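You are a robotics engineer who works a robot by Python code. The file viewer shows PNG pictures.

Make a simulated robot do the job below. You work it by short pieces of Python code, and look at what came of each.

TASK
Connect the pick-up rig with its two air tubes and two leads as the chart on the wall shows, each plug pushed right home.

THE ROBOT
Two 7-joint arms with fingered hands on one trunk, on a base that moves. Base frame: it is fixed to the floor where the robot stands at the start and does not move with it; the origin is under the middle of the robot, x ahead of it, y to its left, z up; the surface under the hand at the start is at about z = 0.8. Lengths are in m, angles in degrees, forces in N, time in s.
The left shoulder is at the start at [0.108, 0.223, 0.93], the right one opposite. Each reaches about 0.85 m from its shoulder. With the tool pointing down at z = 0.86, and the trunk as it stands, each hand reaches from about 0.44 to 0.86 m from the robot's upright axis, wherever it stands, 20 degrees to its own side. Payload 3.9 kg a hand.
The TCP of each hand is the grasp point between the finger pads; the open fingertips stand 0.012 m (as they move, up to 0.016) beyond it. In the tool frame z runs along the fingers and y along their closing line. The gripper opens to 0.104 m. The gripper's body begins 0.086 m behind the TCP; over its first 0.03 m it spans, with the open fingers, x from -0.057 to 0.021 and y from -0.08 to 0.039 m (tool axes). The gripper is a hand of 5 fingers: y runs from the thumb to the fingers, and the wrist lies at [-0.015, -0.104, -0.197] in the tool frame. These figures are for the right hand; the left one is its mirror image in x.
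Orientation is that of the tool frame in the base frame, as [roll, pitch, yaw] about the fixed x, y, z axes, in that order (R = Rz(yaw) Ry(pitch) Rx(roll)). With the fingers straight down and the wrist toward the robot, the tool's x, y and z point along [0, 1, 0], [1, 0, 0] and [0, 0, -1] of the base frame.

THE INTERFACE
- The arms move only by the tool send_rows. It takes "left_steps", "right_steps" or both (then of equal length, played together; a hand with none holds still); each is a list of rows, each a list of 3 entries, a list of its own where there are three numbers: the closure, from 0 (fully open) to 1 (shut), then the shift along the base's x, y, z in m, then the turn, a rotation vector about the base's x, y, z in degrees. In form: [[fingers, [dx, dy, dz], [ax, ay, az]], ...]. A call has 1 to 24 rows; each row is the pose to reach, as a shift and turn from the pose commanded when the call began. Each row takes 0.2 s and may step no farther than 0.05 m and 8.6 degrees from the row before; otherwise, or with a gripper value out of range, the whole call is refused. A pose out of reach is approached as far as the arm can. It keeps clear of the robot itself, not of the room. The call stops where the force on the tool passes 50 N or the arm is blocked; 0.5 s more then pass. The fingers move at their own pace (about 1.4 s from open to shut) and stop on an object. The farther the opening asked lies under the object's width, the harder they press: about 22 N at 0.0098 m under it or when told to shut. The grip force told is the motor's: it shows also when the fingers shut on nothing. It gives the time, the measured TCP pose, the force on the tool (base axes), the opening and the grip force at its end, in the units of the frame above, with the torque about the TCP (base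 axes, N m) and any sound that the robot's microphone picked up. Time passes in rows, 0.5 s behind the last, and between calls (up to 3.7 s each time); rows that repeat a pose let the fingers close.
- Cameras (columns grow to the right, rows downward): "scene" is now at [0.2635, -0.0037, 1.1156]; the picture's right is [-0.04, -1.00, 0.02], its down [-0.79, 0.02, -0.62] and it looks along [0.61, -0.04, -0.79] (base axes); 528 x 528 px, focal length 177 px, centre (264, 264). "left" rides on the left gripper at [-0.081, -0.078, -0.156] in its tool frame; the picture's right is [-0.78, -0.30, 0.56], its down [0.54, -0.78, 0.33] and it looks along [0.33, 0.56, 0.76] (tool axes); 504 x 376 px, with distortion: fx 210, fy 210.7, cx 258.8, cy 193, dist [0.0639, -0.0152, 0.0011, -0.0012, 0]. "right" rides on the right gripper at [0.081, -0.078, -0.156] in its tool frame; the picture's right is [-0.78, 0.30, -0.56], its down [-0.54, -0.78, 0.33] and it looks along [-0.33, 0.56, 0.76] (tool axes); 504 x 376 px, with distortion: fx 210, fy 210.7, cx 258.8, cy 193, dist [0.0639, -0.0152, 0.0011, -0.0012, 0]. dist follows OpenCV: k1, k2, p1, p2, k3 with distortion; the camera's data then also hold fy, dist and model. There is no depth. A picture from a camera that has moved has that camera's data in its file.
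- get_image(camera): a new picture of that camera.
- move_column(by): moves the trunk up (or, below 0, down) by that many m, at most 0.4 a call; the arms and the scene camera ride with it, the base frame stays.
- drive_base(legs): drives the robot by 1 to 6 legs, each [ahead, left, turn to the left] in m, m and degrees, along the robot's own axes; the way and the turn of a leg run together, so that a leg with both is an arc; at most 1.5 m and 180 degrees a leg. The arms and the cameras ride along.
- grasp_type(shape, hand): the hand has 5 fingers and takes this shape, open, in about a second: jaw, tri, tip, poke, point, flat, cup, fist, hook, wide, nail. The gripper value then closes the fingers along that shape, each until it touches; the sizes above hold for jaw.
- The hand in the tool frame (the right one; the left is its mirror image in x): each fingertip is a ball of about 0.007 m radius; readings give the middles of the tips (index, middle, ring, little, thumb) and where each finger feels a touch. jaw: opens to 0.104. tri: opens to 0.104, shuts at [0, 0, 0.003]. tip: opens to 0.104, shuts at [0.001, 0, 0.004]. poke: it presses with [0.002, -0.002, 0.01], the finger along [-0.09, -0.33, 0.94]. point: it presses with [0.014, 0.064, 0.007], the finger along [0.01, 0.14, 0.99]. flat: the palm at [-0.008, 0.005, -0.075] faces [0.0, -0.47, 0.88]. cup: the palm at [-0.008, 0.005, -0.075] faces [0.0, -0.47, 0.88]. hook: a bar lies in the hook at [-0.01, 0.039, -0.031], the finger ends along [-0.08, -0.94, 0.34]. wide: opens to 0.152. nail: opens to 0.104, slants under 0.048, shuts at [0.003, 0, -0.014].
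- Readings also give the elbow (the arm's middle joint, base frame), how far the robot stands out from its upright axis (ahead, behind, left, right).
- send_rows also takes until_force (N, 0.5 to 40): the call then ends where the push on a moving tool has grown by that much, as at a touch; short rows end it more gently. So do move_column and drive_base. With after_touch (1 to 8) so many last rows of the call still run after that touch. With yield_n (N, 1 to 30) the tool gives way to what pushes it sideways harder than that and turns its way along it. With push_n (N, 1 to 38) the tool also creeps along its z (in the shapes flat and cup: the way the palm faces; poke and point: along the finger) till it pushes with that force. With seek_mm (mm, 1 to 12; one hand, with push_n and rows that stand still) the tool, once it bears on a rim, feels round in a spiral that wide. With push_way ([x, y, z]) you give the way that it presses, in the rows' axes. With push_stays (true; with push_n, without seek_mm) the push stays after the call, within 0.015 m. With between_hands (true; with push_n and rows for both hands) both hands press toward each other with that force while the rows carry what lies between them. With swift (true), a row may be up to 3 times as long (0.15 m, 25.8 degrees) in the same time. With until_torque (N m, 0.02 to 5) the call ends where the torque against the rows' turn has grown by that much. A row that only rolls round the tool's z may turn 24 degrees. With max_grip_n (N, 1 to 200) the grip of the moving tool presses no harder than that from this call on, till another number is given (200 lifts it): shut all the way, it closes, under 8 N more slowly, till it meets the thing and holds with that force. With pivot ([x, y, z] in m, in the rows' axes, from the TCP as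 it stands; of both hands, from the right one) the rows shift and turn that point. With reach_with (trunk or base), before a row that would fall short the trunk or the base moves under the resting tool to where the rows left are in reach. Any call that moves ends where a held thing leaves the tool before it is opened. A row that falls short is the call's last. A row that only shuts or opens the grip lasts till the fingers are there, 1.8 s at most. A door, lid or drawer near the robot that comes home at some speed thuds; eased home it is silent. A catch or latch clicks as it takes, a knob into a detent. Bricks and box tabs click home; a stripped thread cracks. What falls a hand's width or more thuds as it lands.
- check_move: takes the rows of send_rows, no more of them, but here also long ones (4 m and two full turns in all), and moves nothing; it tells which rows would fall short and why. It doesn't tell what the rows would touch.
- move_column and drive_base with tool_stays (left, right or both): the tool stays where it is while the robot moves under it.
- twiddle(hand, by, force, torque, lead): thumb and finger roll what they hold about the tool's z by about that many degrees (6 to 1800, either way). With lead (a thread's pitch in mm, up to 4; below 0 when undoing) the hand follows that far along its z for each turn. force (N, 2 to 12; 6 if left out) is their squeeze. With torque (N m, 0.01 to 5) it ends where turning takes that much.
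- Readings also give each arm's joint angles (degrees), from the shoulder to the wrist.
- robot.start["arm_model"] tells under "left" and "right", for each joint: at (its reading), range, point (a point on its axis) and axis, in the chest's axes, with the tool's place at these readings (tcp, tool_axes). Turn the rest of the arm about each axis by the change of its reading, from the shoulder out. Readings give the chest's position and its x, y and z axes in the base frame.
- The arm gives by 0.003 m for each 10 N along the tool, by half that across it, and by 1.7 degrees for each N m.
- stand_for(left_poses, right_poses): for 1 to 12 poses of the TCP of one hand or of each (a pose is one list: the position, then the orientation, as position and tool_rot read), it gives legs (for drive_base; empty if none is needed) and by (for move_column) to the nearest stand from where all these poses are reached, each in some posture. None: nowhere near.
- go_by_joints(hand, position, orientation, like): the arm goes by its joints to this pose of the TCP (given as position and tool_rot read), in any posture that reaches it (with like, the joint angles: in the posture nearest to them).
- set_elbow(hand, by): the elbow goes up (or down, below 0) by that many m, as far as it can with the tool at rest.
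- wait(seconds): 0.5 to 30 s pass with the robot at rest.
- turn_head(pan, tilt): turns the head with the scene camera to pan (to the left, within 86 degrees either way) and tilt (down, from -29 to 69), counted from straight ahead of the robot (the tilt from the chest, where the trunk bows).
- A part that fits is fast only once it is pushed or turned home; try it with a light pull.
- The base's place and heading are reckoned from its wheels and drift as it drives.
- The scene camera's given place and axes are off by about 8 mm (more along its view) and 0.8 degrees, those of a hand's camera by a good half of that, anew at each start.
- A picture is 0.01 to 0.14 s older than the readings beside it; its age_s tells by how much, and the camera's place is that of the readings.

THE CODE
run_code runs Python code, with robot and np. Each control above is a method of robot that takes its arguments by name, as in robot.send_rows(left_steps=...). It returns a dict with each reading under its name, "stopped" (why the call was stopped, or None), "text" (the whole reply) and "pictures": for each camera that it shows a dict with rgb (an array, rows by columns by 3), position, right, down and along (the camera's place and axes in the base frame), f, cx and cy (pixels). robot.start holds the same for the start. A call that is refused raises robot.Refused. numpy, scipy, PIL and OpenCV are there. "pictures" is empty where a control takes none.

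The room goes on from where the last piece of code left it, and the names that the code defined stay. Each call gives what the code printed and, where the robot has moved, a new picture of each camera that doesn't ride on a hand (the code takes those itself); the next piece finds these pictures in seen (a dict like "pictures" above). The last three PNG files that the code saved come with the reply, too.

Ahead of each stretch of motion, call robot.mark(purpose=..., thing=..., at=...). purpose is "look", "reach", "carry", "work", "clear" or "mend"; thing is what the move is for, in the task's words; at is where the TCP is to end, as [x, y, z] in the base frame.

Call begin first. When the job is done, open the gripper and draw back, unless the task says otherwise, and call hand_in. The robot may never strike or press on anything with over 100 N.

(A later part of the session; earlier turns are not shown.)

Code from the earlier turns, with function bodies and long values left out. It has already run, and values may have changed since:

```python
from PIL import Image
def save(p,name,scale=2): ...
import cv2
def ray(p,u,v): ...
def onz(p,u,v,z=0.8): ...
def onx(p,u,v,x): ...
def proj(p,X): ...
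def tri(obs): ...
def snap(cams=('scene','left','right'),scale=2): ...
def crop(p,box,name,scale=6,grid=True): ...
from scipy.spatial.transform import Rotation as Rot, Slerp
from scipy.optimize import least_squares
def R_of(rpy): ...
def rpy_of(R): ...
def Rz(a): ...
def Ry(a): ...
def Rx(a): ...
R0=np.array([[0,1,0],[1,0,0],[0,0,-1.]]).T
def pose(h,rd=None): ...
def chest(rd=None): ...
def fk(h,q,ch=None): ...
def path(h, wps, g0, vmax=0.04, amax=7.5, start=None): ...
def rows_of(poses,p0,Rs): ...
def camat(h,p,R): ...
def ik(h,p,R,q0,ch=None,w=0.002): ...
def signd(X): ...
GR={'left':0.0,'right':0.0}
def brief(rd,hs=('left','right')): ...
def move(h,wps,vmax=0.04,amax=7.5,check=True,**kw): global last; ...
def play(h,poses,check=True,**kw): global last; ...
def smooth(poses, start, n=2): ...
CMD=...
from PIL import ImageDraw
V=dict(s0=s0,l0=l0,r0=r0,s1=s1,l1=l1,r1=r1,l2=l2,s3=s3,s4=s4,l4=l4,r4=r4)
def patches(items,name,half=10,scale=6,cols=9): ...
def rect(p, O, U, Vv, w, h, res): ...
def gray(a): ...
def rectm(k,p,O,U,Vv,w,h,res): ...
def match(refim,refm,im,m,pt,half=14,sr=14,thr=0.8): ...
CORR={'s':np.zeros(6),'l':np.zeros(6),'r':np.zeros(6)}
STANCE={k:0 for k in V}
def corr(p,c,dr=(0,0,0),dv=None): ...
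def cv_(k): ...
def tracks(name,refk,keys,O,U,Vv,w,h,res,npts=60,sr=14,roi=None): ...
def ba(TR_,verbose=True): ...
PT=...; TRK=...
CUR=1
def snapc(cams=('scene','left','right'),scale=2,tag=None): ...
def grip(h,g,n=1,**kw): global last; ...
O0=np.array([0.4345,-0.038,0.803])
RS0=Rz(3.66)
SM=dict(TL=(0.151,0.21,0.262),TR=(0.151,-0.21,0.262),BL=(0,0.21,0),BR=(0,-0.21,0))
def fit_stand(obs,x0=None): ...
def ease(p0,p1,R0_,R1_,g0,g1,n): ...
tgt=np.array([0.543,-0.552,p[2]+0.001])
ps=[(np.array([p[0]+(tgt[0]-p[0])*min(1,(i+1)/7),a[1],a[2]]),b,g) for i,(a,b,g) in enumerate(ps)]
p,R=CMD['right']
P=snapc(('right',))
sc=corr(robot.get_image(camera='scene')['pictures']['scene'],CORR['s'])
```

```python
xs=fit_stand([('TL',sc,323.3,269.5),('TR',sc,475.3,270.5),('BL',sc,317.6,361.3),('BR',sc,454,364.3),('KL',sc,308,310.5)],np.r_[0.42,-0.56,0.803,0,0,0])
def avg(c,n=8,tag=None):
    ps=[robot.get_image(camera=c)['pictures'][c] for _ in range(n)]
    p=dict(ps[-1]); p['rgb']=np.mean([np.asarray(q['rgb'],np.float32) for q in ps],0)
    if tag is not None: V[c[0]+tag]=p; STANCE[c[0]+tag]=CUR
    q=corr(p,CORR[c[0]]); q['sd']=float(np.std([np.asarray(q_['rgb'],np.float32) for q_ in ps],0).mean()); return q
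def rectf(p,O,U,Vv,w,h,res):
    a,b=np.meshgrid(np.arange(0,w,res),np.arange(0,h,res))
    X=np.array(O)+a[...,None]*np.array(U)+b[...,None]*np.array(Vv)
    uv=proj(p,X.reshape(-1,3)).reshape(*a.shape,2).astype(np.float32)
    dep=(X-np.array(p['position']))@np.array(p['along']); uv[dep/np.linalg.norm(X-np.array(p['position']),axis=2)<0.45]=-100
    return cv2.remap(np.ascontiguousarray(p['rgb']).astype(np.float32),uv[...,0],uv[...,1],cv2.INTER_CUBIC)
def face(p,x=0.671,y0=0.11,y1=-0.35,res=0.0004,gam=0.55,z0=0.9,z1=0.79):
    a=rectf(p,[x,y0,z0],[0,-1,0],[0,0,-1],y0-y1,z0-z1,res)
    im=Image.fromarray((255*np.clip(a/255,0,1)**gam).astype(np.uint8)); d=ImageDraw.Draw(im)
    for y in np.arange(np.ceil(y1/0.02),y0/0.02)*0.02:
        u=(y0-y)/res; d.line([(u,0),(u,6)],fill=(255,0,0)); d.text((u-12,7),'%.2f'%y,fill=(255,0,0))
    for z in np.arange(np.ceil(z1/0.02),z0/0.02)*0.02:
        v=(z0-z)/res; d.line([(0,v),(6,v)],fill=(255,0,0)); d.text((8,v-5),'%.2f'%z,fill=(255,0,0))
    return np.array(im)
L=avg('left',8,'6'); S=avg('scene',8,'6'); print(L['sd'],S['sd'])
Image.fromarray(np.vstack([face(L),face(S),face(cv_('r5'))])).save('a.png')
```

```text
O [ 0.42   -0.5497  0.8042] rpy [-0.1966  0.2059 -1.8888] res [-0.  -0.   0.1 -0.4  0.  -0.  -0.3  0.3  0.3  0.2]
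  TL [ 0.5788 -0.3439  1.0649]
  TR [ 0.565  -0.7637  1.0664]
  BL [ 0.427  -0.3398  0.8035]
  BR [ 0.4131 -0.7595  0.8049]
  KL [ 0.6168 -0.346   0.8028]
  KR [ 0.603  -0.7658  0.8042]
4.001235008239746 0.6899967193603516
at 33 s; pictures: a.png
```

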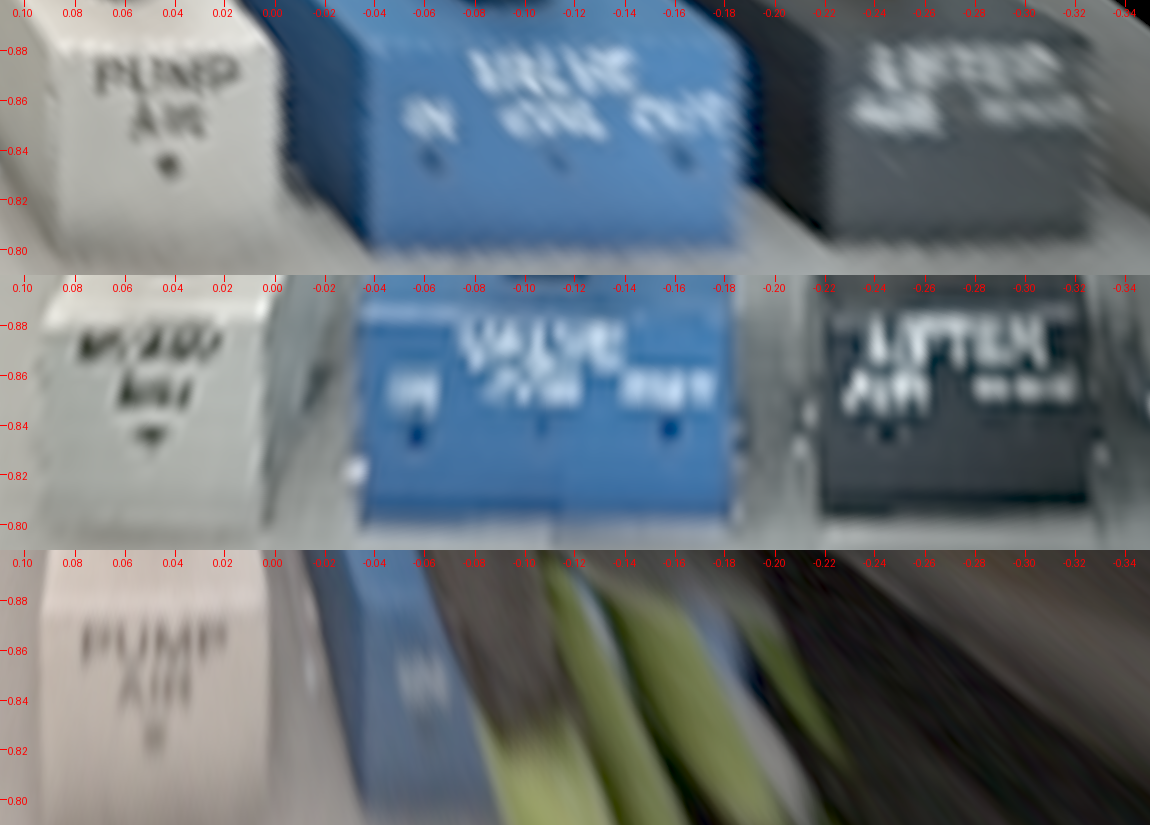

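```python
STAND1=xs.copy(); GSTAND=pose('right')
p,R=CMD['right']
robot.mark(purpose="clear",thing="card stand",at=(p-0.1*R[:,2]).tolist())
grip('right',0.5)
up=p-0.1*R[:,2]
ps=path('right',[(up,R,0.5)],0.5,vmax=0.035,start=CMD['right'])
rr=play('right',ps)
robot.mark(purpose="reach",thing="white tube, left plug",at=[0.379,-0.212,0.808])
ps=smooth(path('right',[(up+[-0.03,0.12,0.025],Rz(2)@Ry(20)@R0,0.5),((0.49,-0.25,1.07),Ry(5)@R0,0.4),((0.44,-0.22,0.95),R0,0.3)],0.5,start=CMD['right']),CMD['right'])
rr=play('right',ps)
last=robot.grasp_type(shape='tri',hand='right'); GR['right']=0
print(last['text'])
Rr=avg('right',6,'7')
save(Rr,'right.png')
S=avg('scene',1); crop(S,(200,200,400,420),'a.png',5)
```

```text
right p [0.55, -0.5549, 1.0186] rot [-149.7, 0.2, 93.7] F [-0.7, -0.4, 0.5] T [0.0, 0.0, 0.0] w 0.0501 ff 0.0 q [98.0, 65.2, -94.5, 93.9, -89.9, 85.6, -155.3]
t 35.7 stopped None {'left_mean force': [0.28, 0.08, -0.22], 'right_mean force': [0.09, -0.01, 0.12], "right joints allow a turn about the tool's z of": [120.0, -10.0]}
right p [0.6005, -0.5505, 1.1031] rot [-149.7, 0.2, 93.7] F [0.5, -0.7, 0.5] T [0.03, -0.01, -0.01] w 0.0501 ff 0.0 q [104.8, 54.5, -91.6, 76.9, -86.6, 94.9, -161.4]
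t 36.8 stopped None {"right joints allow a turn about the tool's z of": [100.0, -10.0]}
right p [0.4417, -0.2221, 0.9498] rot [179.9, -0.1, 89.9] F [0.4, 0.4, 1.0] T [0.03, -0.03, 0.0] w 0.0745 ff 0.0 q [94.0, 22.7, -107.8, 136.8, -133.8, 93.3, -62.2]
t 40.2 stopped None {"right joints allow a turn about the tool's z of": [270.0, -70.0]}
time: 41.1
left_position: [0.4162, 0.3352, 1.103]
left_tool_rot: [-179.9, -0.3, 39.8]
left_force: [1.1, -1.2, 0.5]
left_ft_torque: [-0.04, 0.02, 0.0]
left_grip_width: 0.1035
left_finger_force: 0.1
left_shape: jaw
left_fingertips: [[-0.0068, 0.0581, 0.0032], [0.01, 0.0585, 0.0039], [0.0281, 0.0597, 0.0001], [0.0423, 0.0566, -0.0194], [0.001, -0.0585, 0.0022]]
left_joint angles: [69.8, 106.2, -59.1, 95.8, 127.9, -79.6, -58.5]
left_elbow: [0.0697, 0.362, 1.2459]
right_position: [0.4418, -0.2222, 0.9501]
right_tool_rot: [179.9, -0.1, 89.9]
right_force: [-1.0, 0.1, -0.2]
right_ft_torque: [-0.03, 0.03, -0.03]
right_grip_width: 0.1011
right_finger_force: 0.1
right_shape: tri
right_fingertips: [[0.0096, 0.057, 0.0026], [-0.0083, 0.0587, 0.004], [-0.0253, -0.0069, -0.0507], [-0.0366, -0.0092, -0.0574], [-0.0001, -0.059, 0.0022]]
right_joint angles: [94.1, 22.7, -107.8, 136.8, -133.7, 93.3, -62.2]
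right_elbow: [0.4392, -0.5171, 1.2236]
trunk travel left (down, up): [-0.327, 0.065]
robot x, y, heading: [0.1167, -0.1784, -0.3]
stands out: [0.399, 0.352, 0.664, 0.402]
chest position: [0.0924, -0.178, 1.211]
chest axes: [[0.9998, -0.0048, -0.0168], [0.0048, 1.0, -0.002], [0.0168, 0.0019, 0.9999]]
head pan, tilt: [-0.1, 40.0]
at 41 s; pictures: scene, right.png, a.png
```

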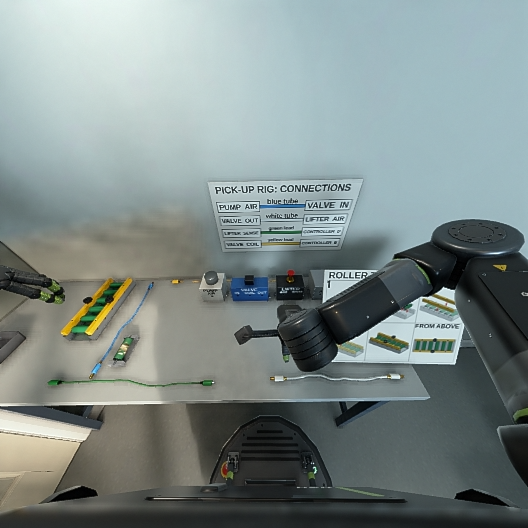

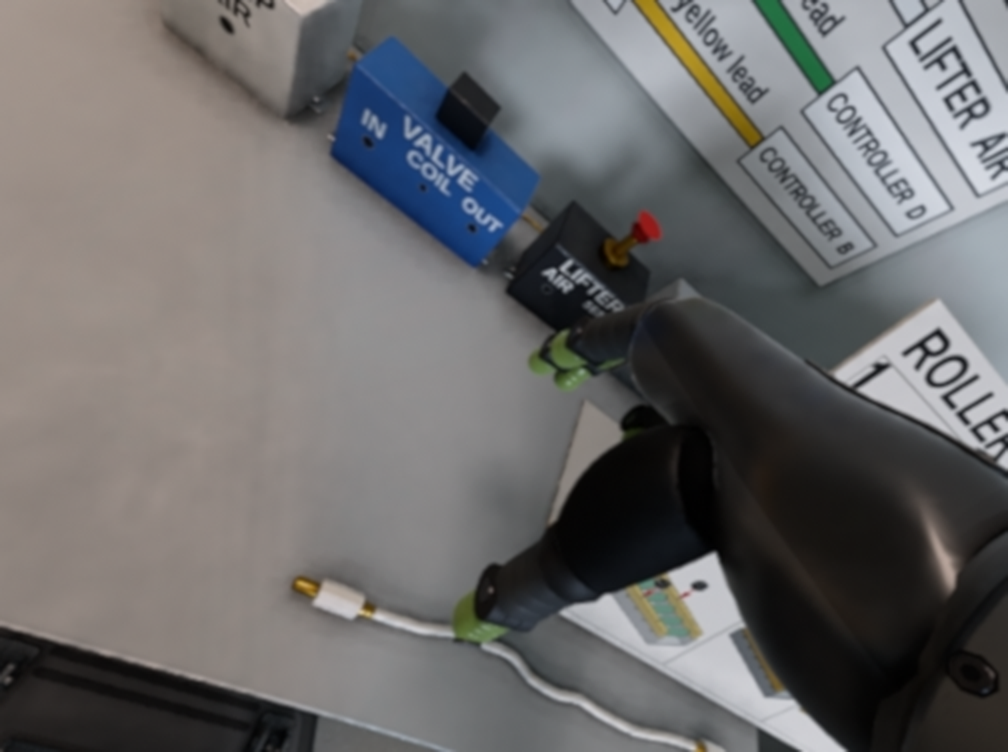

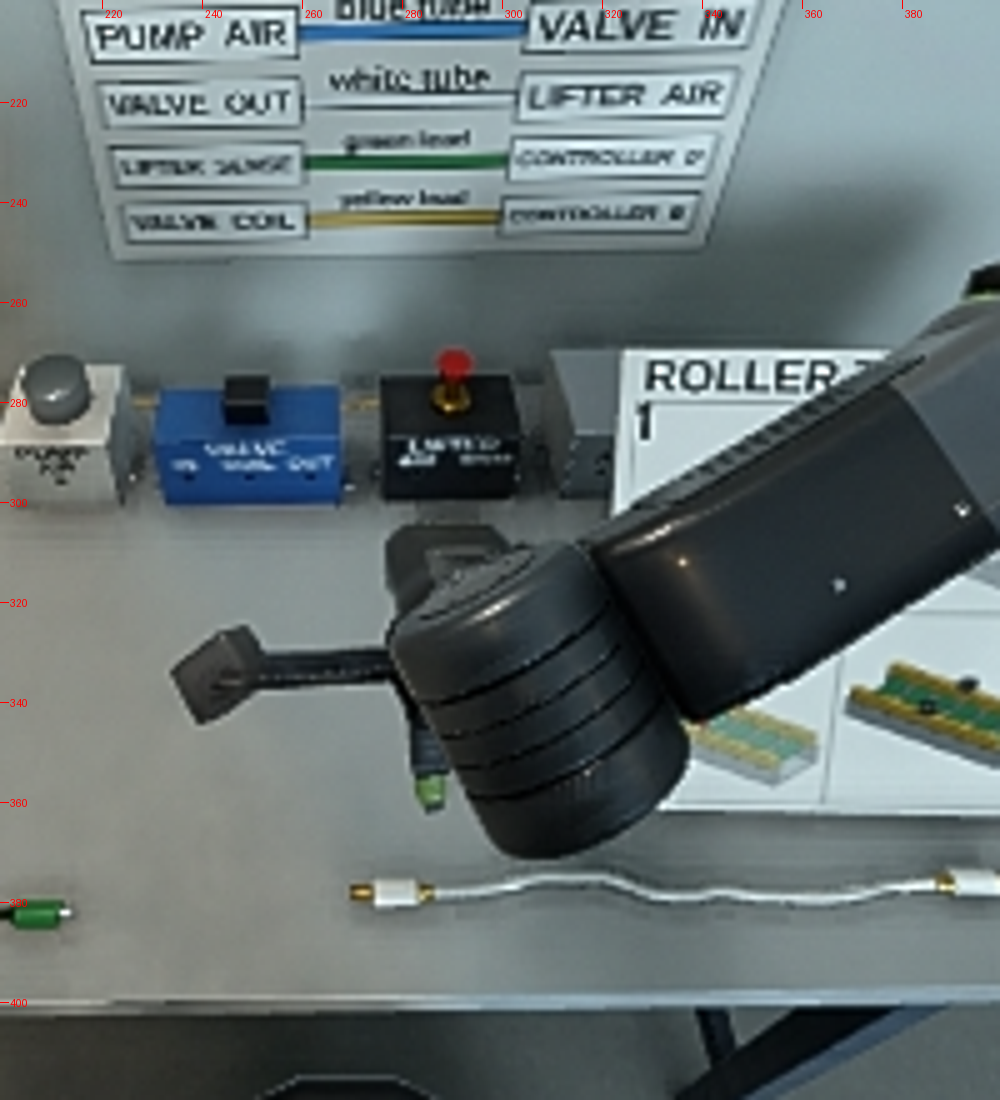

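```python
def top(p,c,half=0.04,z=0.807,res=0.0002,gam=0.8):
    # view from above: up = +x, left = +y
    a=rectf(p,[c[0]+half,c[1]+half,z],[0,-1,0],[-1,0,0],2*half,2*half,res)
    im=Image.fromarray((255*np.clip(a/255,0,1)**gam).astype(np.uint8)); d=ImageDraw.Draw(im)
    st=0.01 if half<0.06 else 0.05
    for y in np.arange(np.ceil((c[1]-half)/st),(c[1]+half)/st)*st:
        u=(c[1]+half-y)/res; d.line([(u,0),(u,6)],fill=(255,0,0)); d.text((u-12,7),'%.2f'%y,fill=(255,0,0))
    for x in np.arange(np.ceil((c[0]-half)/st),(c[0]+half)/st)*st:
        v=(c[0]+half-x)/res; d.line([(0,v),(6,v)],fill=(255,0,0)); d.text((8,v-5),'%.2f'%x,fill=(255,0,0))
    return np.array(im)
Image.fromarray(np.vstack([face(Rr,0.668),face(L,0.668),face(S,0.668)])).save('a.png')
Image.fromarray(np.hstack([top(q,(0.379,-0.212)) for q in(Rr,S,L)])).save('b.png')
crop(Rr,(135,275,205,325),'c.png',14)
```

```text
at 41 s; pictures: a.png, b.png, c.png
```

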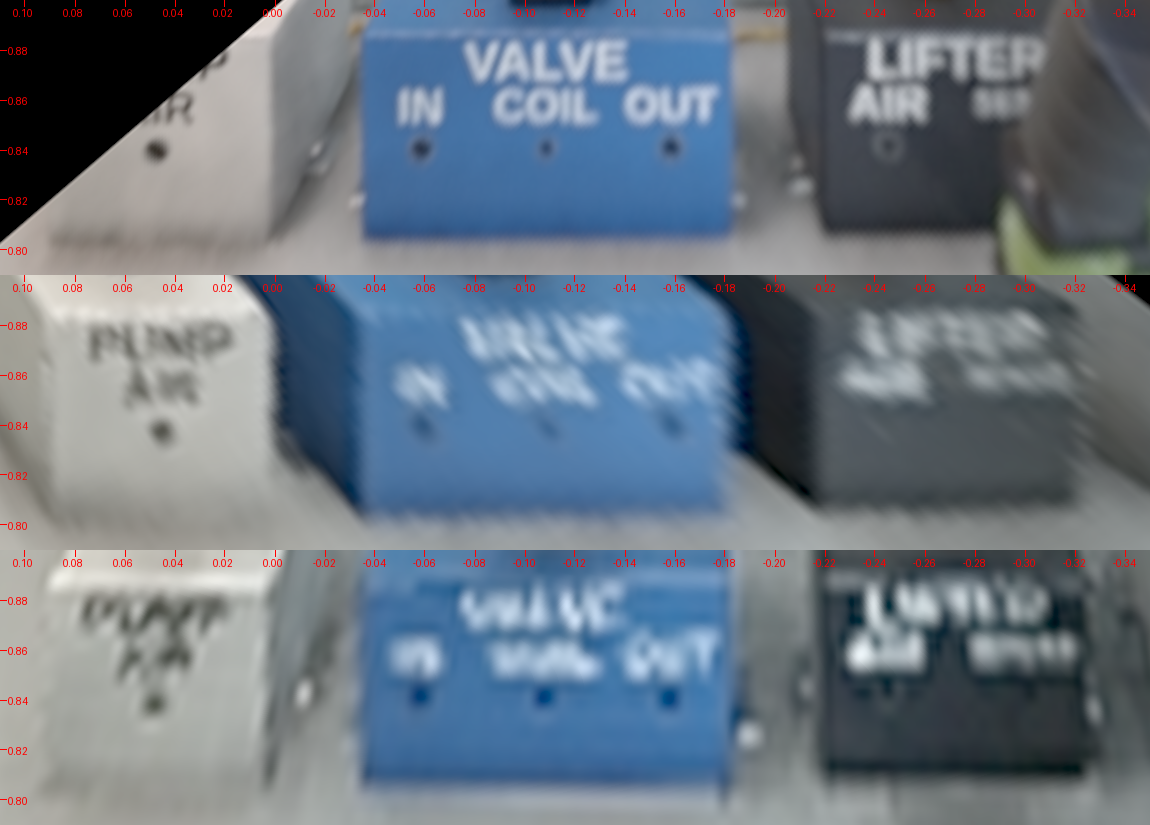

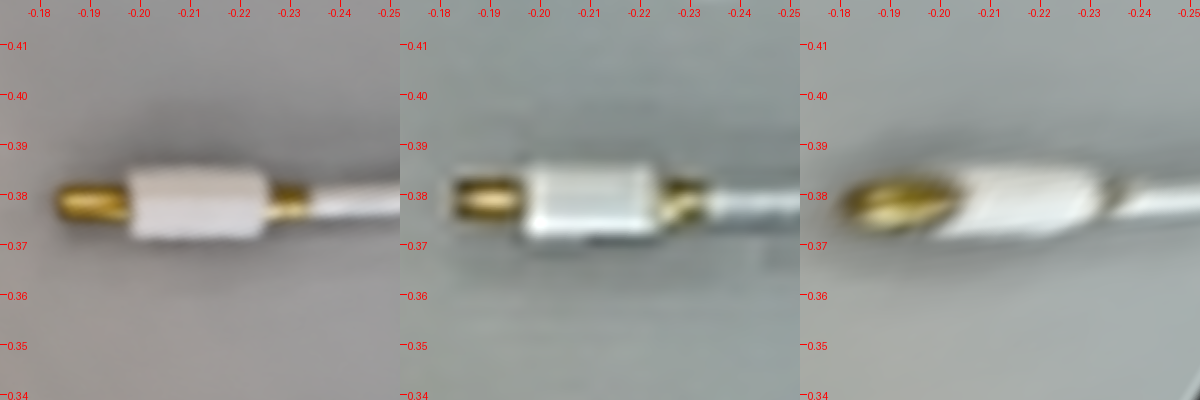

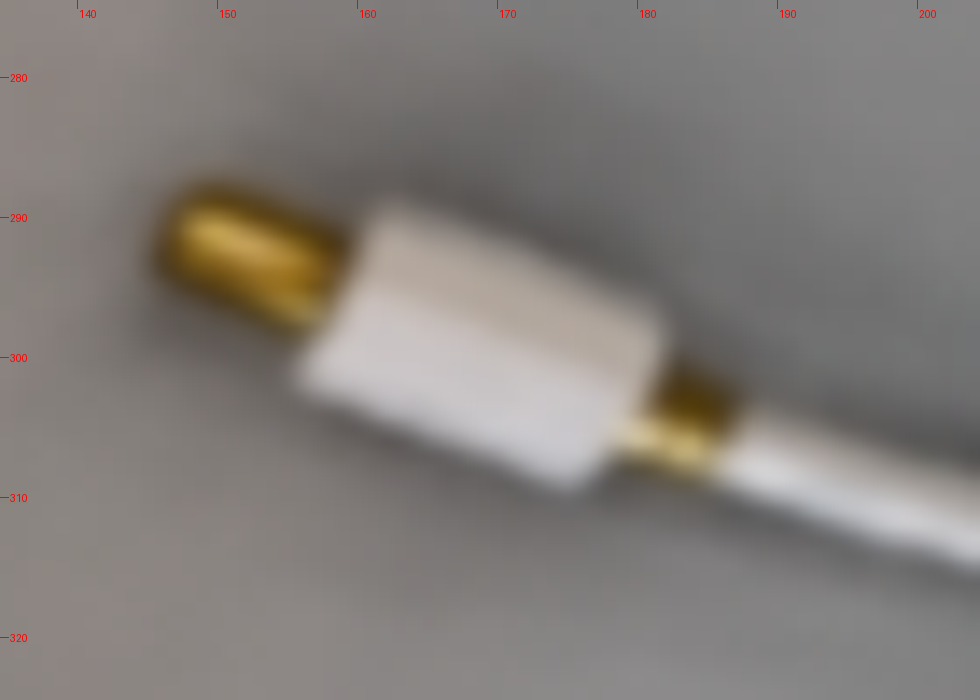

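```python
def Rp(h,az,th=5):
    # tool orientation for a plug whose tip points to azimuth az, the index toward the tip
    return Rz(az-90)@Rx(th)@R0 if h=='right' else Rz(az+90)@Rx(-th)@R0
def predict(h,poses,q=None,ch=None,every=3):
    q=np.array(last[h+'_joint angles'] if q is None else q,float)
    for i,(p,R,g) in enumerate(poses):
        q,e,ea=ik(h,p,R,q,ch)
        if i%every==0 or i==len(poses)-1: print(i,p,q.round(0),round(e,4),round(ea,1),'elbow',fk(h,q,ch)[2][3].round(2))
    return q
PL=np.array([0.3783,-0.211,0.807]); Rg=Rp('right',90)
Gp=PL+[0,-0.003,0]
ps=ease(CMD['right'][0],Gp+[0,0,0.025],CMD['right'][1],Rg,0.0,0.68,7)
predict('right',ps)
rr=play('right',ps)
print(last['right_fingertips'],last['right_elbow'])
Rr=avg('right',6,'8'); save(Rr,'right.png')
Image.fromarray(np.hstack([top(Rr,(0.379,-0.212),res=0.00015),top(cv_('r7'),(0.379,-0.212),res=0.00015)])).save('b.png')
```

```text
0 [ 0.4352 -0.2195  0.9409] [  93.   22. -109.  137. -135.   93.  -61.] 0.0 0.0 elbow [ 0.44 -0.51  1.21]
3 [ 0.4031 -0.2164  0.8795] [  83.   20. -118.  137. -150.   94.  -54.] 0.0 0.0 elbow [ 0.44 -0.5   1.16]
6 [ 0.3783 -0.214   0.832 ] [  76.   18. -124.  135. -160.   94.  -49.] 0.0 0.0 elbow [ 0.43 -0.49  1.12]
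right p [0.3776, -0.2156, 0.8337] rot [179.9, -4.7, 89.8] F [0.0, 0.8, 0.8] T [-0.02, -0.01, -0.01] w 0.0331 ff 0.1 q [76.5, 16.8, -124.8, 134.8, -160.0, 95.4, -47.8]
t 43.2 stopped None {"right joints allow a turn about the tool's z of": [310.0, -10.0]}
[[0.0095, 0.0221, 0.0031], [-0.0091, 0.0214, 0.0029], [-0.025, -0.0068, -0.0565], [-0.0369, -0.0077, -0.0636], [0.0006, -0.022, 0.0018]] [0.4348, -0.4845, 1.1215]
at 43 s; pictures: scene, right.png, b.png
```

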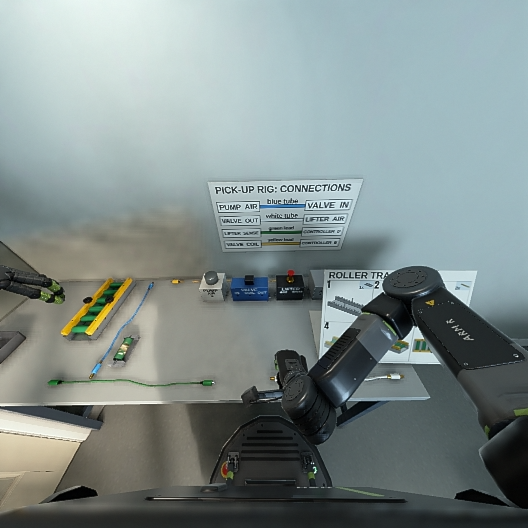

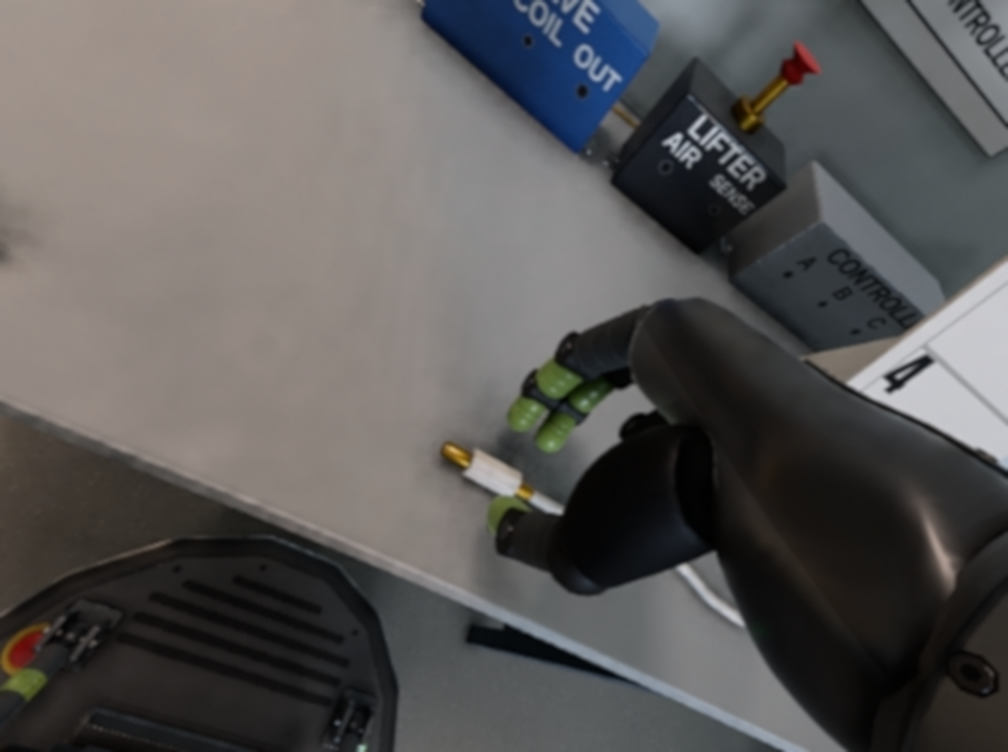

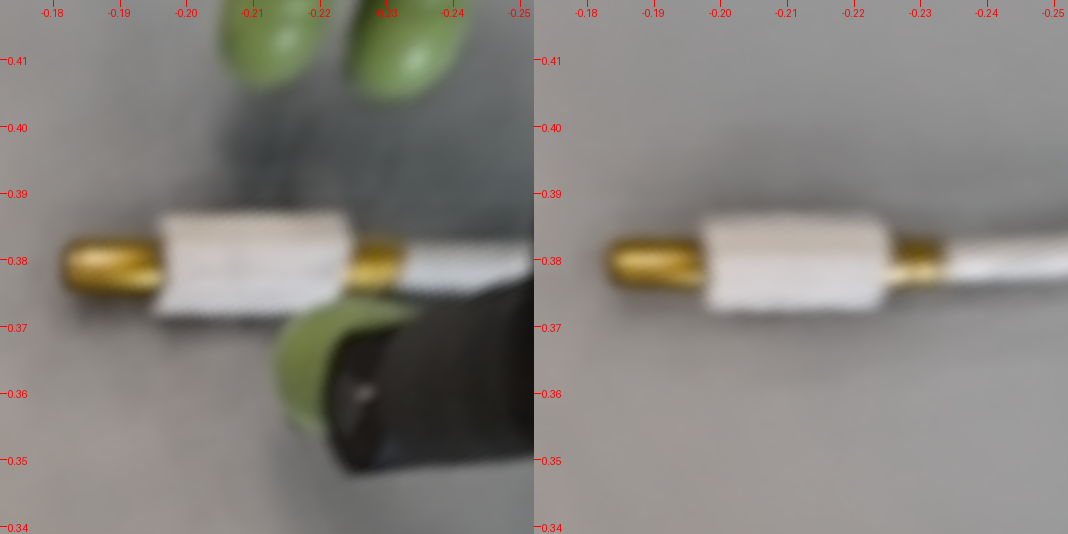

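```python
def blob(p,c,x=0.668,half=0.008,res=0.0002,ring=False,r=0.004):
    a=rectf(p,[x,c[0]+half*1.5,c[1]+half*1.5],[0,-1,0],[0,0,-1],3*half,3*half,res).mean(2).astype(np.float32)
    n=int(r*1.9/res); yy,xx=np.mgrid[-n:n+1,-n:n+1]; d=np.hypot(xx,yy)*res
    k=np.exp(-(d/(r*0.85))**4)*-1.0+ (0.9 if ring else 0.25)*np.exp(-((d-r*1.25)/0.0012)**2)
    cc=cv2.matchTemplate(a,k.astype(np.float32),cv2.TM_CCOEFF_NORMED); _,mx,_,(i,j)=cv2.minMaxLoc(cc)
    X=np.array([x,c[0]+half*1.5-(i+n)*res,c[1]+half*1.5-(j+n)*res])
    return X,mx
SY=dict(pump=0.048,vin=-0.0585,coil=-0.1085,vout=-0.1585,lair=-0.2455,sense=-0.2955,A=-0.392,B=-0.442,C=-0.492,D=-0.542)
SR=dict(pump=.004,vin=.004,coil=.0028,vout=.004,lair=.004,sense=.0028,A=.0028,B=.0028,C=.0028,D=.0028)
Image.fromarray(np.vstack([face(Rr,0.668,y0=-0.05,y1=-0.55)])).save('a.png')
vis=dict(r7=['pump','vin','coil','vout','lair'],r8=['coil','vout','lair','sense','A','B','C'],l6=['pump','vin','coil','vout'],s6=['pump','vin','vout'],s0=['A','B','C','D'],l2=['pump'],r5=['pump'])
HT={}; it=[]
for k,ns in vis.items():
    for n in ns:
        X,mx=blob(cv_(k),(SY[n],0.839 if k not in('r5','l2') else 0.836),ring=n in('lair','sense'),r=SR[n]); u,v=proj(cv_(k),X)[0]
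        print(k,n,X,round(mx,2)); it.append((k+n,V[k],u,v))
        if mx>0.6: HT.setdefault('h_'+n,[]).append((k,u,v))
patches(it,'b.png')
```

```text
r7 pump [0.668  0.048  0.8404] 0.76
r7 vin [ 0.668  -0.0577  0.8412] 0.9
r7 coil [ 0.668  -0.1075  0.8416] 0.82
r7 vout [ 0.668  -0.1573  0.842 ] 0.88
r7 lair [ 0.668  -0.2439  0.8428] 0.5
r8 coil [ 0.668  -0.1053  0.841 ] 0.92
r8 vout [ 0.668  -0.1553  0.8412] 0.91
r8 lair [ 0.668  -0.2419  0.8418] 0.76
r8 sense [ 0.668  -0.2975  0.8426] 0.68
r8 A [ 0.668  -0.3912  0.8426] 0.7
r8 B [ 0.668  -0.4384  0.8428] 0.71
r8 C [ 0.668  -0.4856  0.8432] 0.69
l6 pump [0.668  0.047  0.8382] 0.7
l6 vin [ 0.668  -0.0569  0.8404] 0.71
l6 coil [ 0.668  -0.1071  0.8396] 0.61
l6 vout [ 0.668  -0.1563  0.841 ] 0.67
s6 pump [0.668  0.0486 0.8404] 0.64
s6 vin [ 0.668  -0.0567  0.8404] 0.68
s6 vout [ 0.668  -0.1569  0.8434] 0.68
s0 A [ 0.668  -0.3926  0.843 ] 0.74
s0 B [ 0.668  -0.4398  0.8434] 0.68
s0 C [ 0.668  -0.4868  0.8436] 0.7
s0 D [ 0.668  -0.5352  0.844 ] 0.56
l2 pump [0.668  0.0488 0.8388] 0.54
r5 pump [0.668  0.0486 0.8354] 0.59
at 43 s; pictures: a.png, b.png
```

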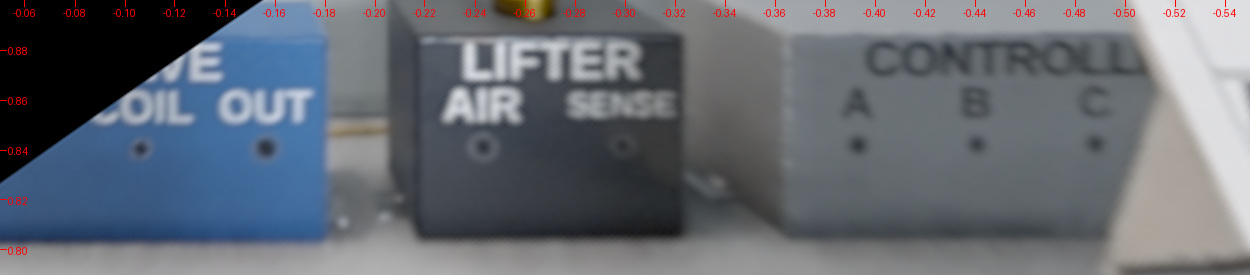

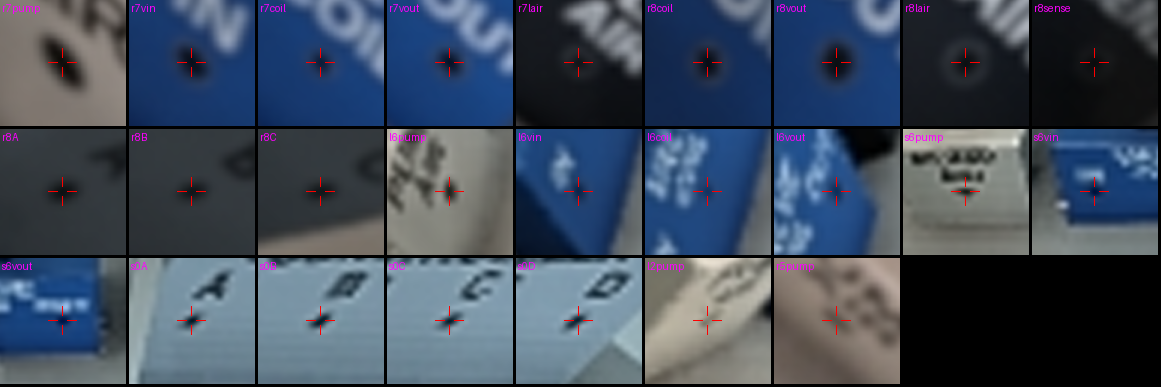

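```python
HT['h_pump']+= [('l2',*proj(cv_('l2'),[0.668,0.0488,0.8388])[0]),('r5',*proj(cv_('r5'),[0.668,0.0486,0.8354])[0])]
HT['h_lair']+= [('r7',*proj(cv_('r7'),[0.668,-0.2439,0.8428])[0])]
TRK={n:o for n,o in TRK.items() if n[:2] not in('ch','ci')}
allk=list(V)
TRK.update(tracks('ch','r0',allk,[0.809,0.05,1.28],[0,-1,0],[0,0,-1],0.6,0.35,0.0015,36,sr=6))
TRK.update(tracks('ci','r7',allk,[0.811,0.05,1.28],[0,-1,0],[0,0,-1],0.6,0.35,0.0015,20,sr=6))
TRK.update(tracks('cj','l2',allk,[0.809,0.05,1.28],[0,-1,0],[0,0,-1],0.6,0.35,0.0015,20,sr=6))
fk_=['r7','r8','l6','s6','r5']
TRK.update(tracks('fa','r7',fk_,[0.669,0.1,0.895],[0,-1,0],[0,0,-1],0.45,0.08,0.0007,25,sr=8))
TRK.update({n:o for n,o in HT.items() if len(o)>=2})
PT=ba(TRK)
for n in PT:
    if n[:2] in('h_','fa'): print(n,PT[n],len(TRK[n]))
A=np.array([v for n,v in PT.items() if n[:2] in('ch','ci','cj')]); print('wall',np.linalg.lstsq(np.c_[np.ones(len(A)),A[:,1],A[:,2]-1.1],A[:,0],rcond=None)[0],len(A))
```

```text
s [-2.1393  9.6182  3.8336] [-0.3454 -0.9559  0.7216] sd [0.6 0.8 0.7]
l [-2.6096  6.5857  4.2021] [-0.178   0.0885 -0.1653] sd [0.7 0.7 0.8]
r [-3.6051  0.9376  5.0957] [ 0.1331 -0.1874 -0.4206] sd [0.8 0.7 0.7]
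{0: [0.0, 0.0, np.float64(0.0)], 1: [0.9, 0.5, np.float64(0.11)]}
l0 31 med 0.1 [ 0.5 -0.3  0.7] [-0.07 -0.12 -0.01]
l1 62 med 0.1 [-0.1  0.3  0. ] [0.07 0.   0.02]
l2 44 med 0.07 [-0.1 -0.4 -0.2] [-0.02  0.02 -0.03]
l4 58 med 0.08 [-0.2  0.4 -0.3] [0.05 0.04 0.01]
l5 11 med 0.05 [-0.   0.1 -0.3] [0.05 0.05 0.02]
l6 30 med 0.08 [-0.  -0.1  0.3] [-0.01 -0.05 -0.04]
r0 72 med 0.09 [-0.5  0.3  0.3] [-0.   -0.01 -0.01]
r1 89 med 0.11 [-0.   0.1 -0.1] [0.02 0.08 0.01]
r4 77 med 0.1 [ 0.4 -0.2 -0.4] [-0.04 -0.06  0.04]
r5 4 med 0.07 [ 0.1 -0.1  0.2] [-0.   -0.02 -0.02]
r7 28 med 0.06 [ 0.1  0.5 -0.3] [0.04 0.04 0.06]
r8 15 med 0.07 [-0.1 -0.6  0.1] [-0.02 -0.01 -0.07]
s0 86 med 0.09 [-0.   0.3 -0.1] [ 0.01 -0.03  0.  ]
s1 113 med 0.1 [ 0.2 -0.2 -0. ] [ 0.01  0.03 -0.01]
s3 90 med 0.11 [ 0.  -0.2  0. ] [-0.03 -0.01  0.02]
s4 98 med 0.09 [-0.2  0.   0. ] [ 0.01  0.02 -0.01]
s6 62 med 0.1 [-0.1 -0.   0. ] [-0.01  0.02 -0.  ]
fa0 [ 0.6691 -0.2355  0.8646] 4
fa2 [ 0.6689 -0.2555  0.8536] 4
fa3 [ 0.6678 -0.1192  0.8669] 3
fa4 [ 0.6689 -0.257   0.8668] 4
fa5 [ 0.6681 -0.1303  0.8702] 3
fa6 [ 0.6686 -0.1458  0.8608] 4
fa7 [ 0.6677 -0.0808  0.8705] 3
fa8 [ 0.6685 -0.1709  0.8622] 4
fa9 [ 0.6678 -0.1045  0.8544] 3
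fa11 [ 0.6699 -0.2721  0.8802] 4
fa12 [ 0.6673 -0.0606  0.8534] 3
fa15 [ 0.6685 -0.1582  0.8545] 4
fa17 [ 0.6682 -0.1178  0.88  ] 3
fa20 [ 0.669  -0.2515  0.8826] 3
fa21 [ 0.668  -0.1239  0.8543] 4
h_pump [0.6667 0.0484 0.8403] 5
h_vin [ 0.6673 -0.057   0.8408] 3
h_coil [ 0.6673 -0.1067  0.8411] 3
h_vout [ 0.6679 -0.1567  0.8411] 4
h_lair [ 0.6683 -0.2435  0.8414] 2
h_A [ 0.6704 -0.3948  0.8413] 2
h_B [ 0.6713 -0.4432  0.8411] 2
h_C [ 0.6711 -0.4906  0.8415] 2
wall [ 0.8071 -0.0091 -0.0017] 47
at 43 s; pictures: none, as the robot has not moved
```

```python
SOCK=dict(pump=(0.6666,0.0484),vin=(0.6675,-0.057),coil=(0.668,-0.1068),vout=(0.6684,-0.1567),lair=(0.6692,-0.2438),sense=(0.6697,-0.2995),A=(0.6706,-0.3948),B=(0.671,-0.4428),C=(0.6714,-0.4906),D=(0.6719,-0.539))
SOCK={k:np.array([v[0],v[1],0.841]) for k,v in SOCK.items()}
def sync(h): CMD[h]=pose(h)
sync('right'); p,R=CMD['right']
rr=move('right',[((0.379,-0.2113,0.819),Rg,0.68),((0.379,-0.2113,0.8105),Rg,0.68)],vmax=0.006,until_force=3)
print(last.get('right_touch'),last['right_fingertips'])
Rr=avg('right',3); crop(Rr,(200,170,330,300),'a.png',7)
```

```text
right p [0.3809, -0.2113, 0.8136] rot [179.7, -5.1, 90.0] F [0.5, -0.5, 0.6] T [0.0, -0.04, 0.0] w 0.0334 ff 0.1 q [74.6, 16.4, -126.7, 131.6, -162.9, 93.3, -47.3]
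t 45.0 stopped stopped in row 5 (right hand): the force on the tool changed by as much as was asked; the commanded pose now lies on the row's line, as far along as the tool got {'right_touch': [None, [-0.0128, 0.0216, 0.0119], None, None, None], "right joints allow a turn about the tool's z of": [310.0, -10.0], 'stopped in row 5 (right hand)': "the force on the tool changed by as much as was asked; the commanded pose now lies on the row's line, as far along as the tool got"}
[None, [-0.0128, 0.0216, 0.0119], None, None, None] [[0.0087, 0.023, 0.0038], [-0.0085, 0.023, 0.0034], [-0.0256, -0.0067, -0.0551], [-0.037, -0.0079, -0.0619], [0.0, -0.0252, 0.0031]]
at 45 s; pictures: scene, a.png
```

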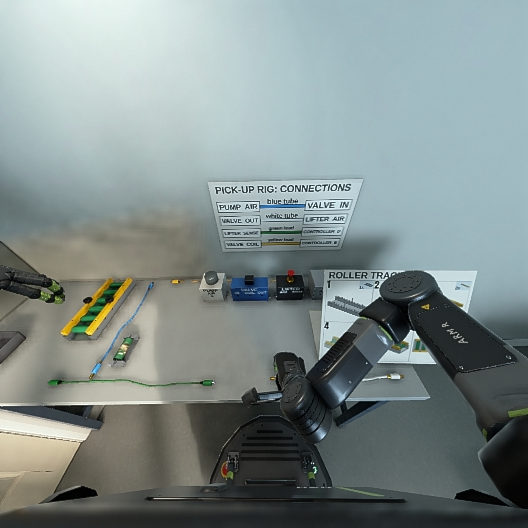

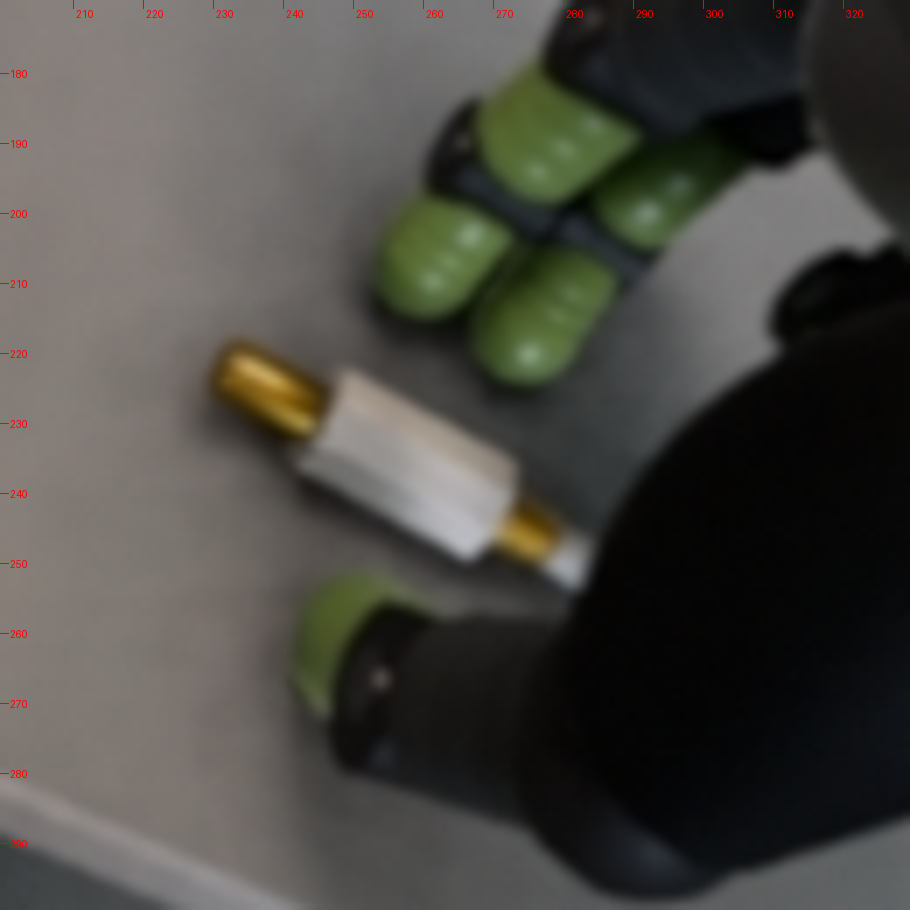

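```python
grip('right',1.0,2)
print(last['right_fingertips'])
Rr=avg('right',3); crop(Rr,(200,170,330,300),'a.png',7)
robot.mark(purpose="carry",thing="white tube, first plug to LIFTER AIR",at=[0.62,-0.244,0.846])
sync('right'); p,R=CMD['right']
rr=move('right',[(p+[0,0,0.016],R,1.0),(p+[0.0,0,0.05],R,1.0)],vmax=0.012)
print(last['right_fingertips'])
Rr=avg('right',3); crop(Rr,(200,170,330,300),'b.png',7)
```

```text
right p [0.3794, -0.2119, 0.8128] rot [-179.9, -5.0, 90.4] F [0.4, 0.6, 1.9] T [0.02, 0.02, -0.01] w 0.0085 ff 21.5 q [74.8, 16.6, -126.7, 131.7, -162.6, 92.6, -47.8]
t 46.8 stopped None {'left_mean force': [-0.02, 0.1, 0.07], 'right_mean force': [0.15, 0.0, 1.35], 'right_touch': [[0.0087, 0.0067, 0.0052], [-0.01, 0.0062, 0.004], None, None, [-0.0001, -0.0065, 0.0039]], "right joints allow a turn about the tool's z of": [310.0, -10.0]}
[[0.009, 0.0113, 0.0038], [-0.0082, 0.0107, 0.0036], [-0.0251, -0.0072, -0.0583], [-0.0358, -0.006, -0.0639], [0.0003, -0.0106, 0.0027]]
right p [0.3801, -0.2121, 0.862] rot [-179.9, -5.1, 90.4] F [-0.4, 0.1, 0.0] T [0.03, -0.01, 0.0] w 0.0076 ff 22.0 q [79.8, 17.4, -121.2, 137.9, -155.3, 96.1, -49.1]
t 48.3 stopped None {'right_touch': [[0.0091, 0.007, 0.0048], [-0.0094, 0.0075, 0.0042], None, None, [-0.0006, -0.0069, 0.0045]], "right joints allow a turn about the tool's z of": [280.0, -20.0]}
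[[0.009, 0.0113, 0.0038], [-0.0084, 0.0106, 0.0039], [-0.0251, -0.0035, -0.0649], [-0.0372, -0.0057, -0.0705], [0.0003, -0.0106, 0.0027]]
at 48 s; pictures: scene, a.png, b.png
```

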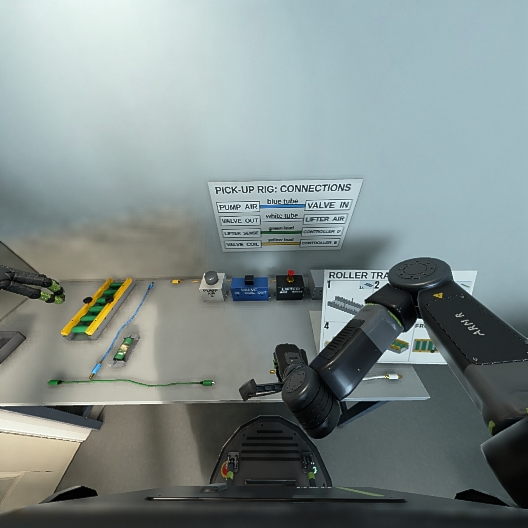

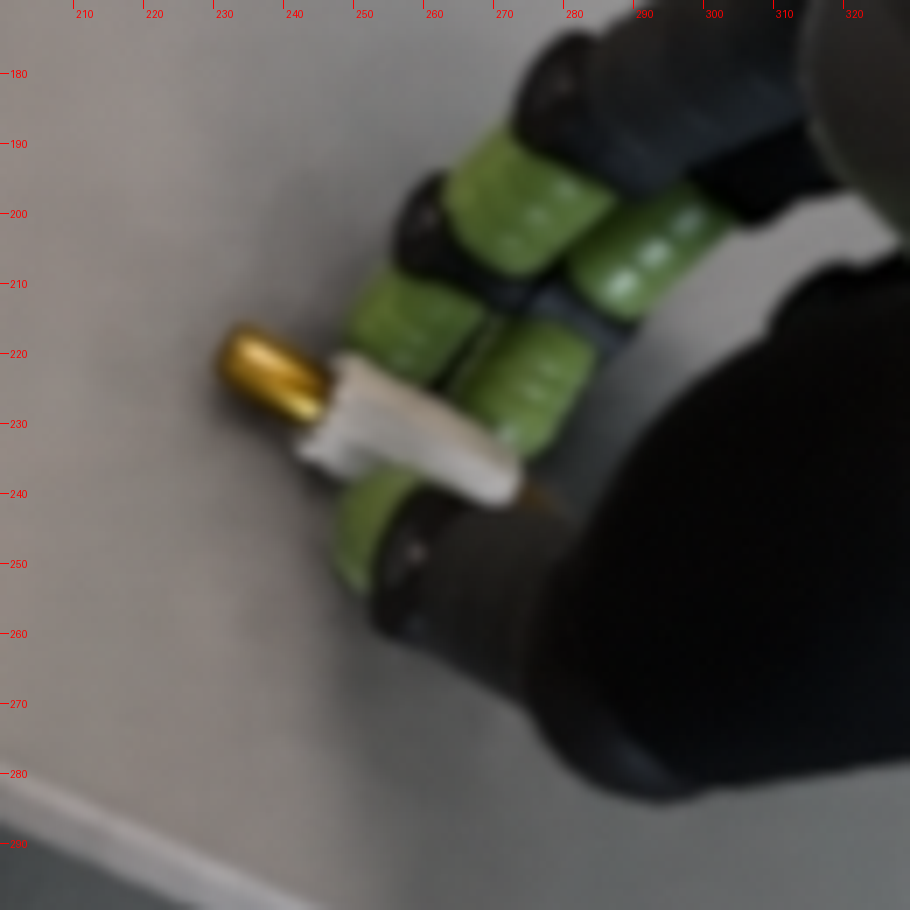

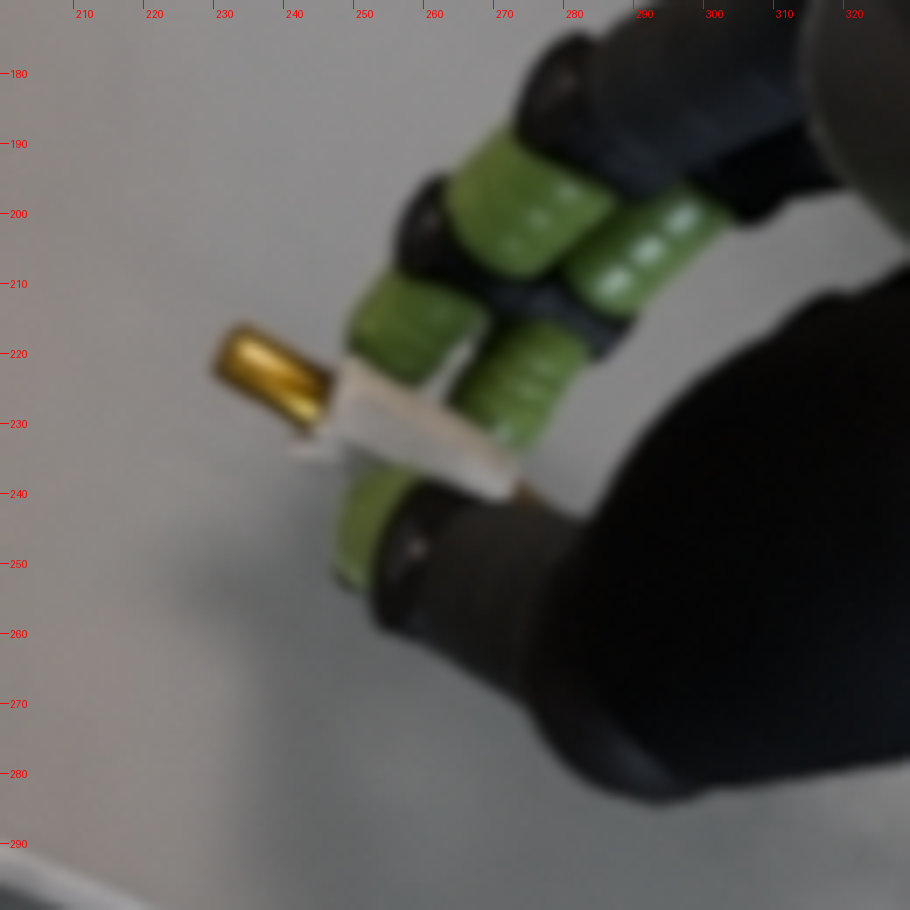

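```python
def lev(h,R,th=5):
    # levelled plug frame (columns: tip direction, left, up) that belongs to tool orientation R
    return R@Rp(h,0,th).T
def inhand(h,pic,dz=-0.0053,th=5,res=0.00012,name='a.png',rd=None,show=True):
    p,R=pose(h,rd); F=lev(h,R,th)
    O=p+F@[0.042,0.02,dz]
    a=rectf(pic,O,-F[:,1],-F[:,0],0.04,0.065,res)
    im=Image.fromarray(np.clip(255*np.clip(a/255,0,1)**0.7,0,255).astype(np.uint8)); d=ImageDraw.Draw(im)
    for y in np.arange(-0.015,0.016,0.005):
        u=(0.02-y)/res; d.line([(u,0),(u,8)],fill=(255,0,0)); d.text((u-8,9),'%.0f'%(y*1000),fill=(255,0,0))
    for x in np.arange(-0.02,0.041,0.005):
        v=(0.042-x)/res; d.line([(0,v),(8,v)],fill=(255,0,0)); d.text((10,v-5),'%.0f'%(x*1000),fill=(255,0,0))
    for v in range(0,im.height,12): d.line([(0.02/res,v),(0.02/res,v+3)],fill=(255,0,0))
    if name: im.save(name)
    return np.array(im),a
im,a=inhand('right',Rr)
ye=(a[...,0]-a[...,2])/(a[...,0]+a[...,2]+1)
m=(ye>0.35)&(a[...,0]>a[...,1]*1.1); m[int(0.028/0.00012):]=False
vv,uu=np.nonzero(m); xa=0.042-vv*0.00012; ya=0.02-uu*0.00012
print('tip end',xa.max(),'start',xa.min(),[(round(x,4),round(ya[abs(xa-x)<0.001].mean(),4),round(np.ptp(ya[abs(xa-x)<0.0003]),4)) for x in(0.02,0.023,0.026,0.028)])
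c1,Rc1=chest(); ch=(c1+[0,0.2,0],Rc1)
st=(CMD['right'][0]+[0,0.2,0],CMD['right'][1])
R1=Rp('right',0.4)
ps=smooth(path('right',[((0.42,-0.01,1.05),Rp('right',60),1),((0.52,0.0,1.20),Rp('right',20),1),((0.53,-0.06,1.13),Rp('right',10),1),((0.53,-0.2,0.95),R1,1),((0.56,-0.244,0.86),R1,1),((0.65,-0.244,0.846),R1,1)],1,start=st),st)
predict('right',ps,ch=ch)
```

```text
tip end 0.030000000000000002 start 0.015840000000000003 [(0.02, np.float64(0.0004), np.float64(0.0071)), (0.023, np.float64(0.0002), np.float64(0.0071)), (0.026, np.float64(0.0007), np.float64(0.007)), (0.028, np.float64(0.0005), np.float64(0.0067))]
0 [ 0.3875 -0.0115  0.9002] [  82.   17. -114.  140. -146.  102.  -47.] 0.0 0.0 elbow [ 0.44 -0.28  1.16]
3 [ 0.4124 -0.0103  1.0118] [  94.   14.  -93.  137. -115.  114.  -36.] 0.0 0.0 elbow [ 0.45 -0.26  1.23]
6 [ 0.4533 -0.0067  1.1   ] [110.  12. -89. 122. -93. 114. -30.] 0.0 0.0 elbow [ 0.43 -0.25  1.32]
9 [ 0.5025 -0.003   1.172 ] [124.   7. -95. 100. -80. 114. -30.] 0.0 0.0 elbow [ 0.4  -0.23  1.39]
12 [ 0.5265 -0.0402  1.1529] [ 124.   10. -103.   97.  -77.  113.  -24.] 0.0 0.0 elbow [ 0.4  -0.24  1.38]
15 [ 0.53   -0.1067  1.07  ] [ 117.   19. -110.  106.  -83.  108.  -16.] 0.0 0.0 elbow [ 0.41 -0.29  1.35]
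18 [ 0.5306 -0.1761  0.98  ] [ 110.   27. -119.  111.  -94.  100.  -12.] 0.0 0.0 elbow [ 0.41 -0.34  1.3 ]
21 [ 0.5513 -0.2284  0.8916] [ 101.   31. -127.  105. -105.   92.  -14.] 0.0 0.0 elbow [ 0.41 -0.36  1.25]
24 [ 0.62   -0.244   0.8507] [  94.   26. -127.   85. -106.   85.  -25.] 0.0 0.0 elbow [ 0.43 -0.33  1.22]
25 [ 0.65  -0.244  0.846] [  92.   23. -126.   76. -105.   83.  -30.] 0.0 0.0 elbow [ 0.44 -0.32  1.21]
at 48 s; pictures: a.png
```

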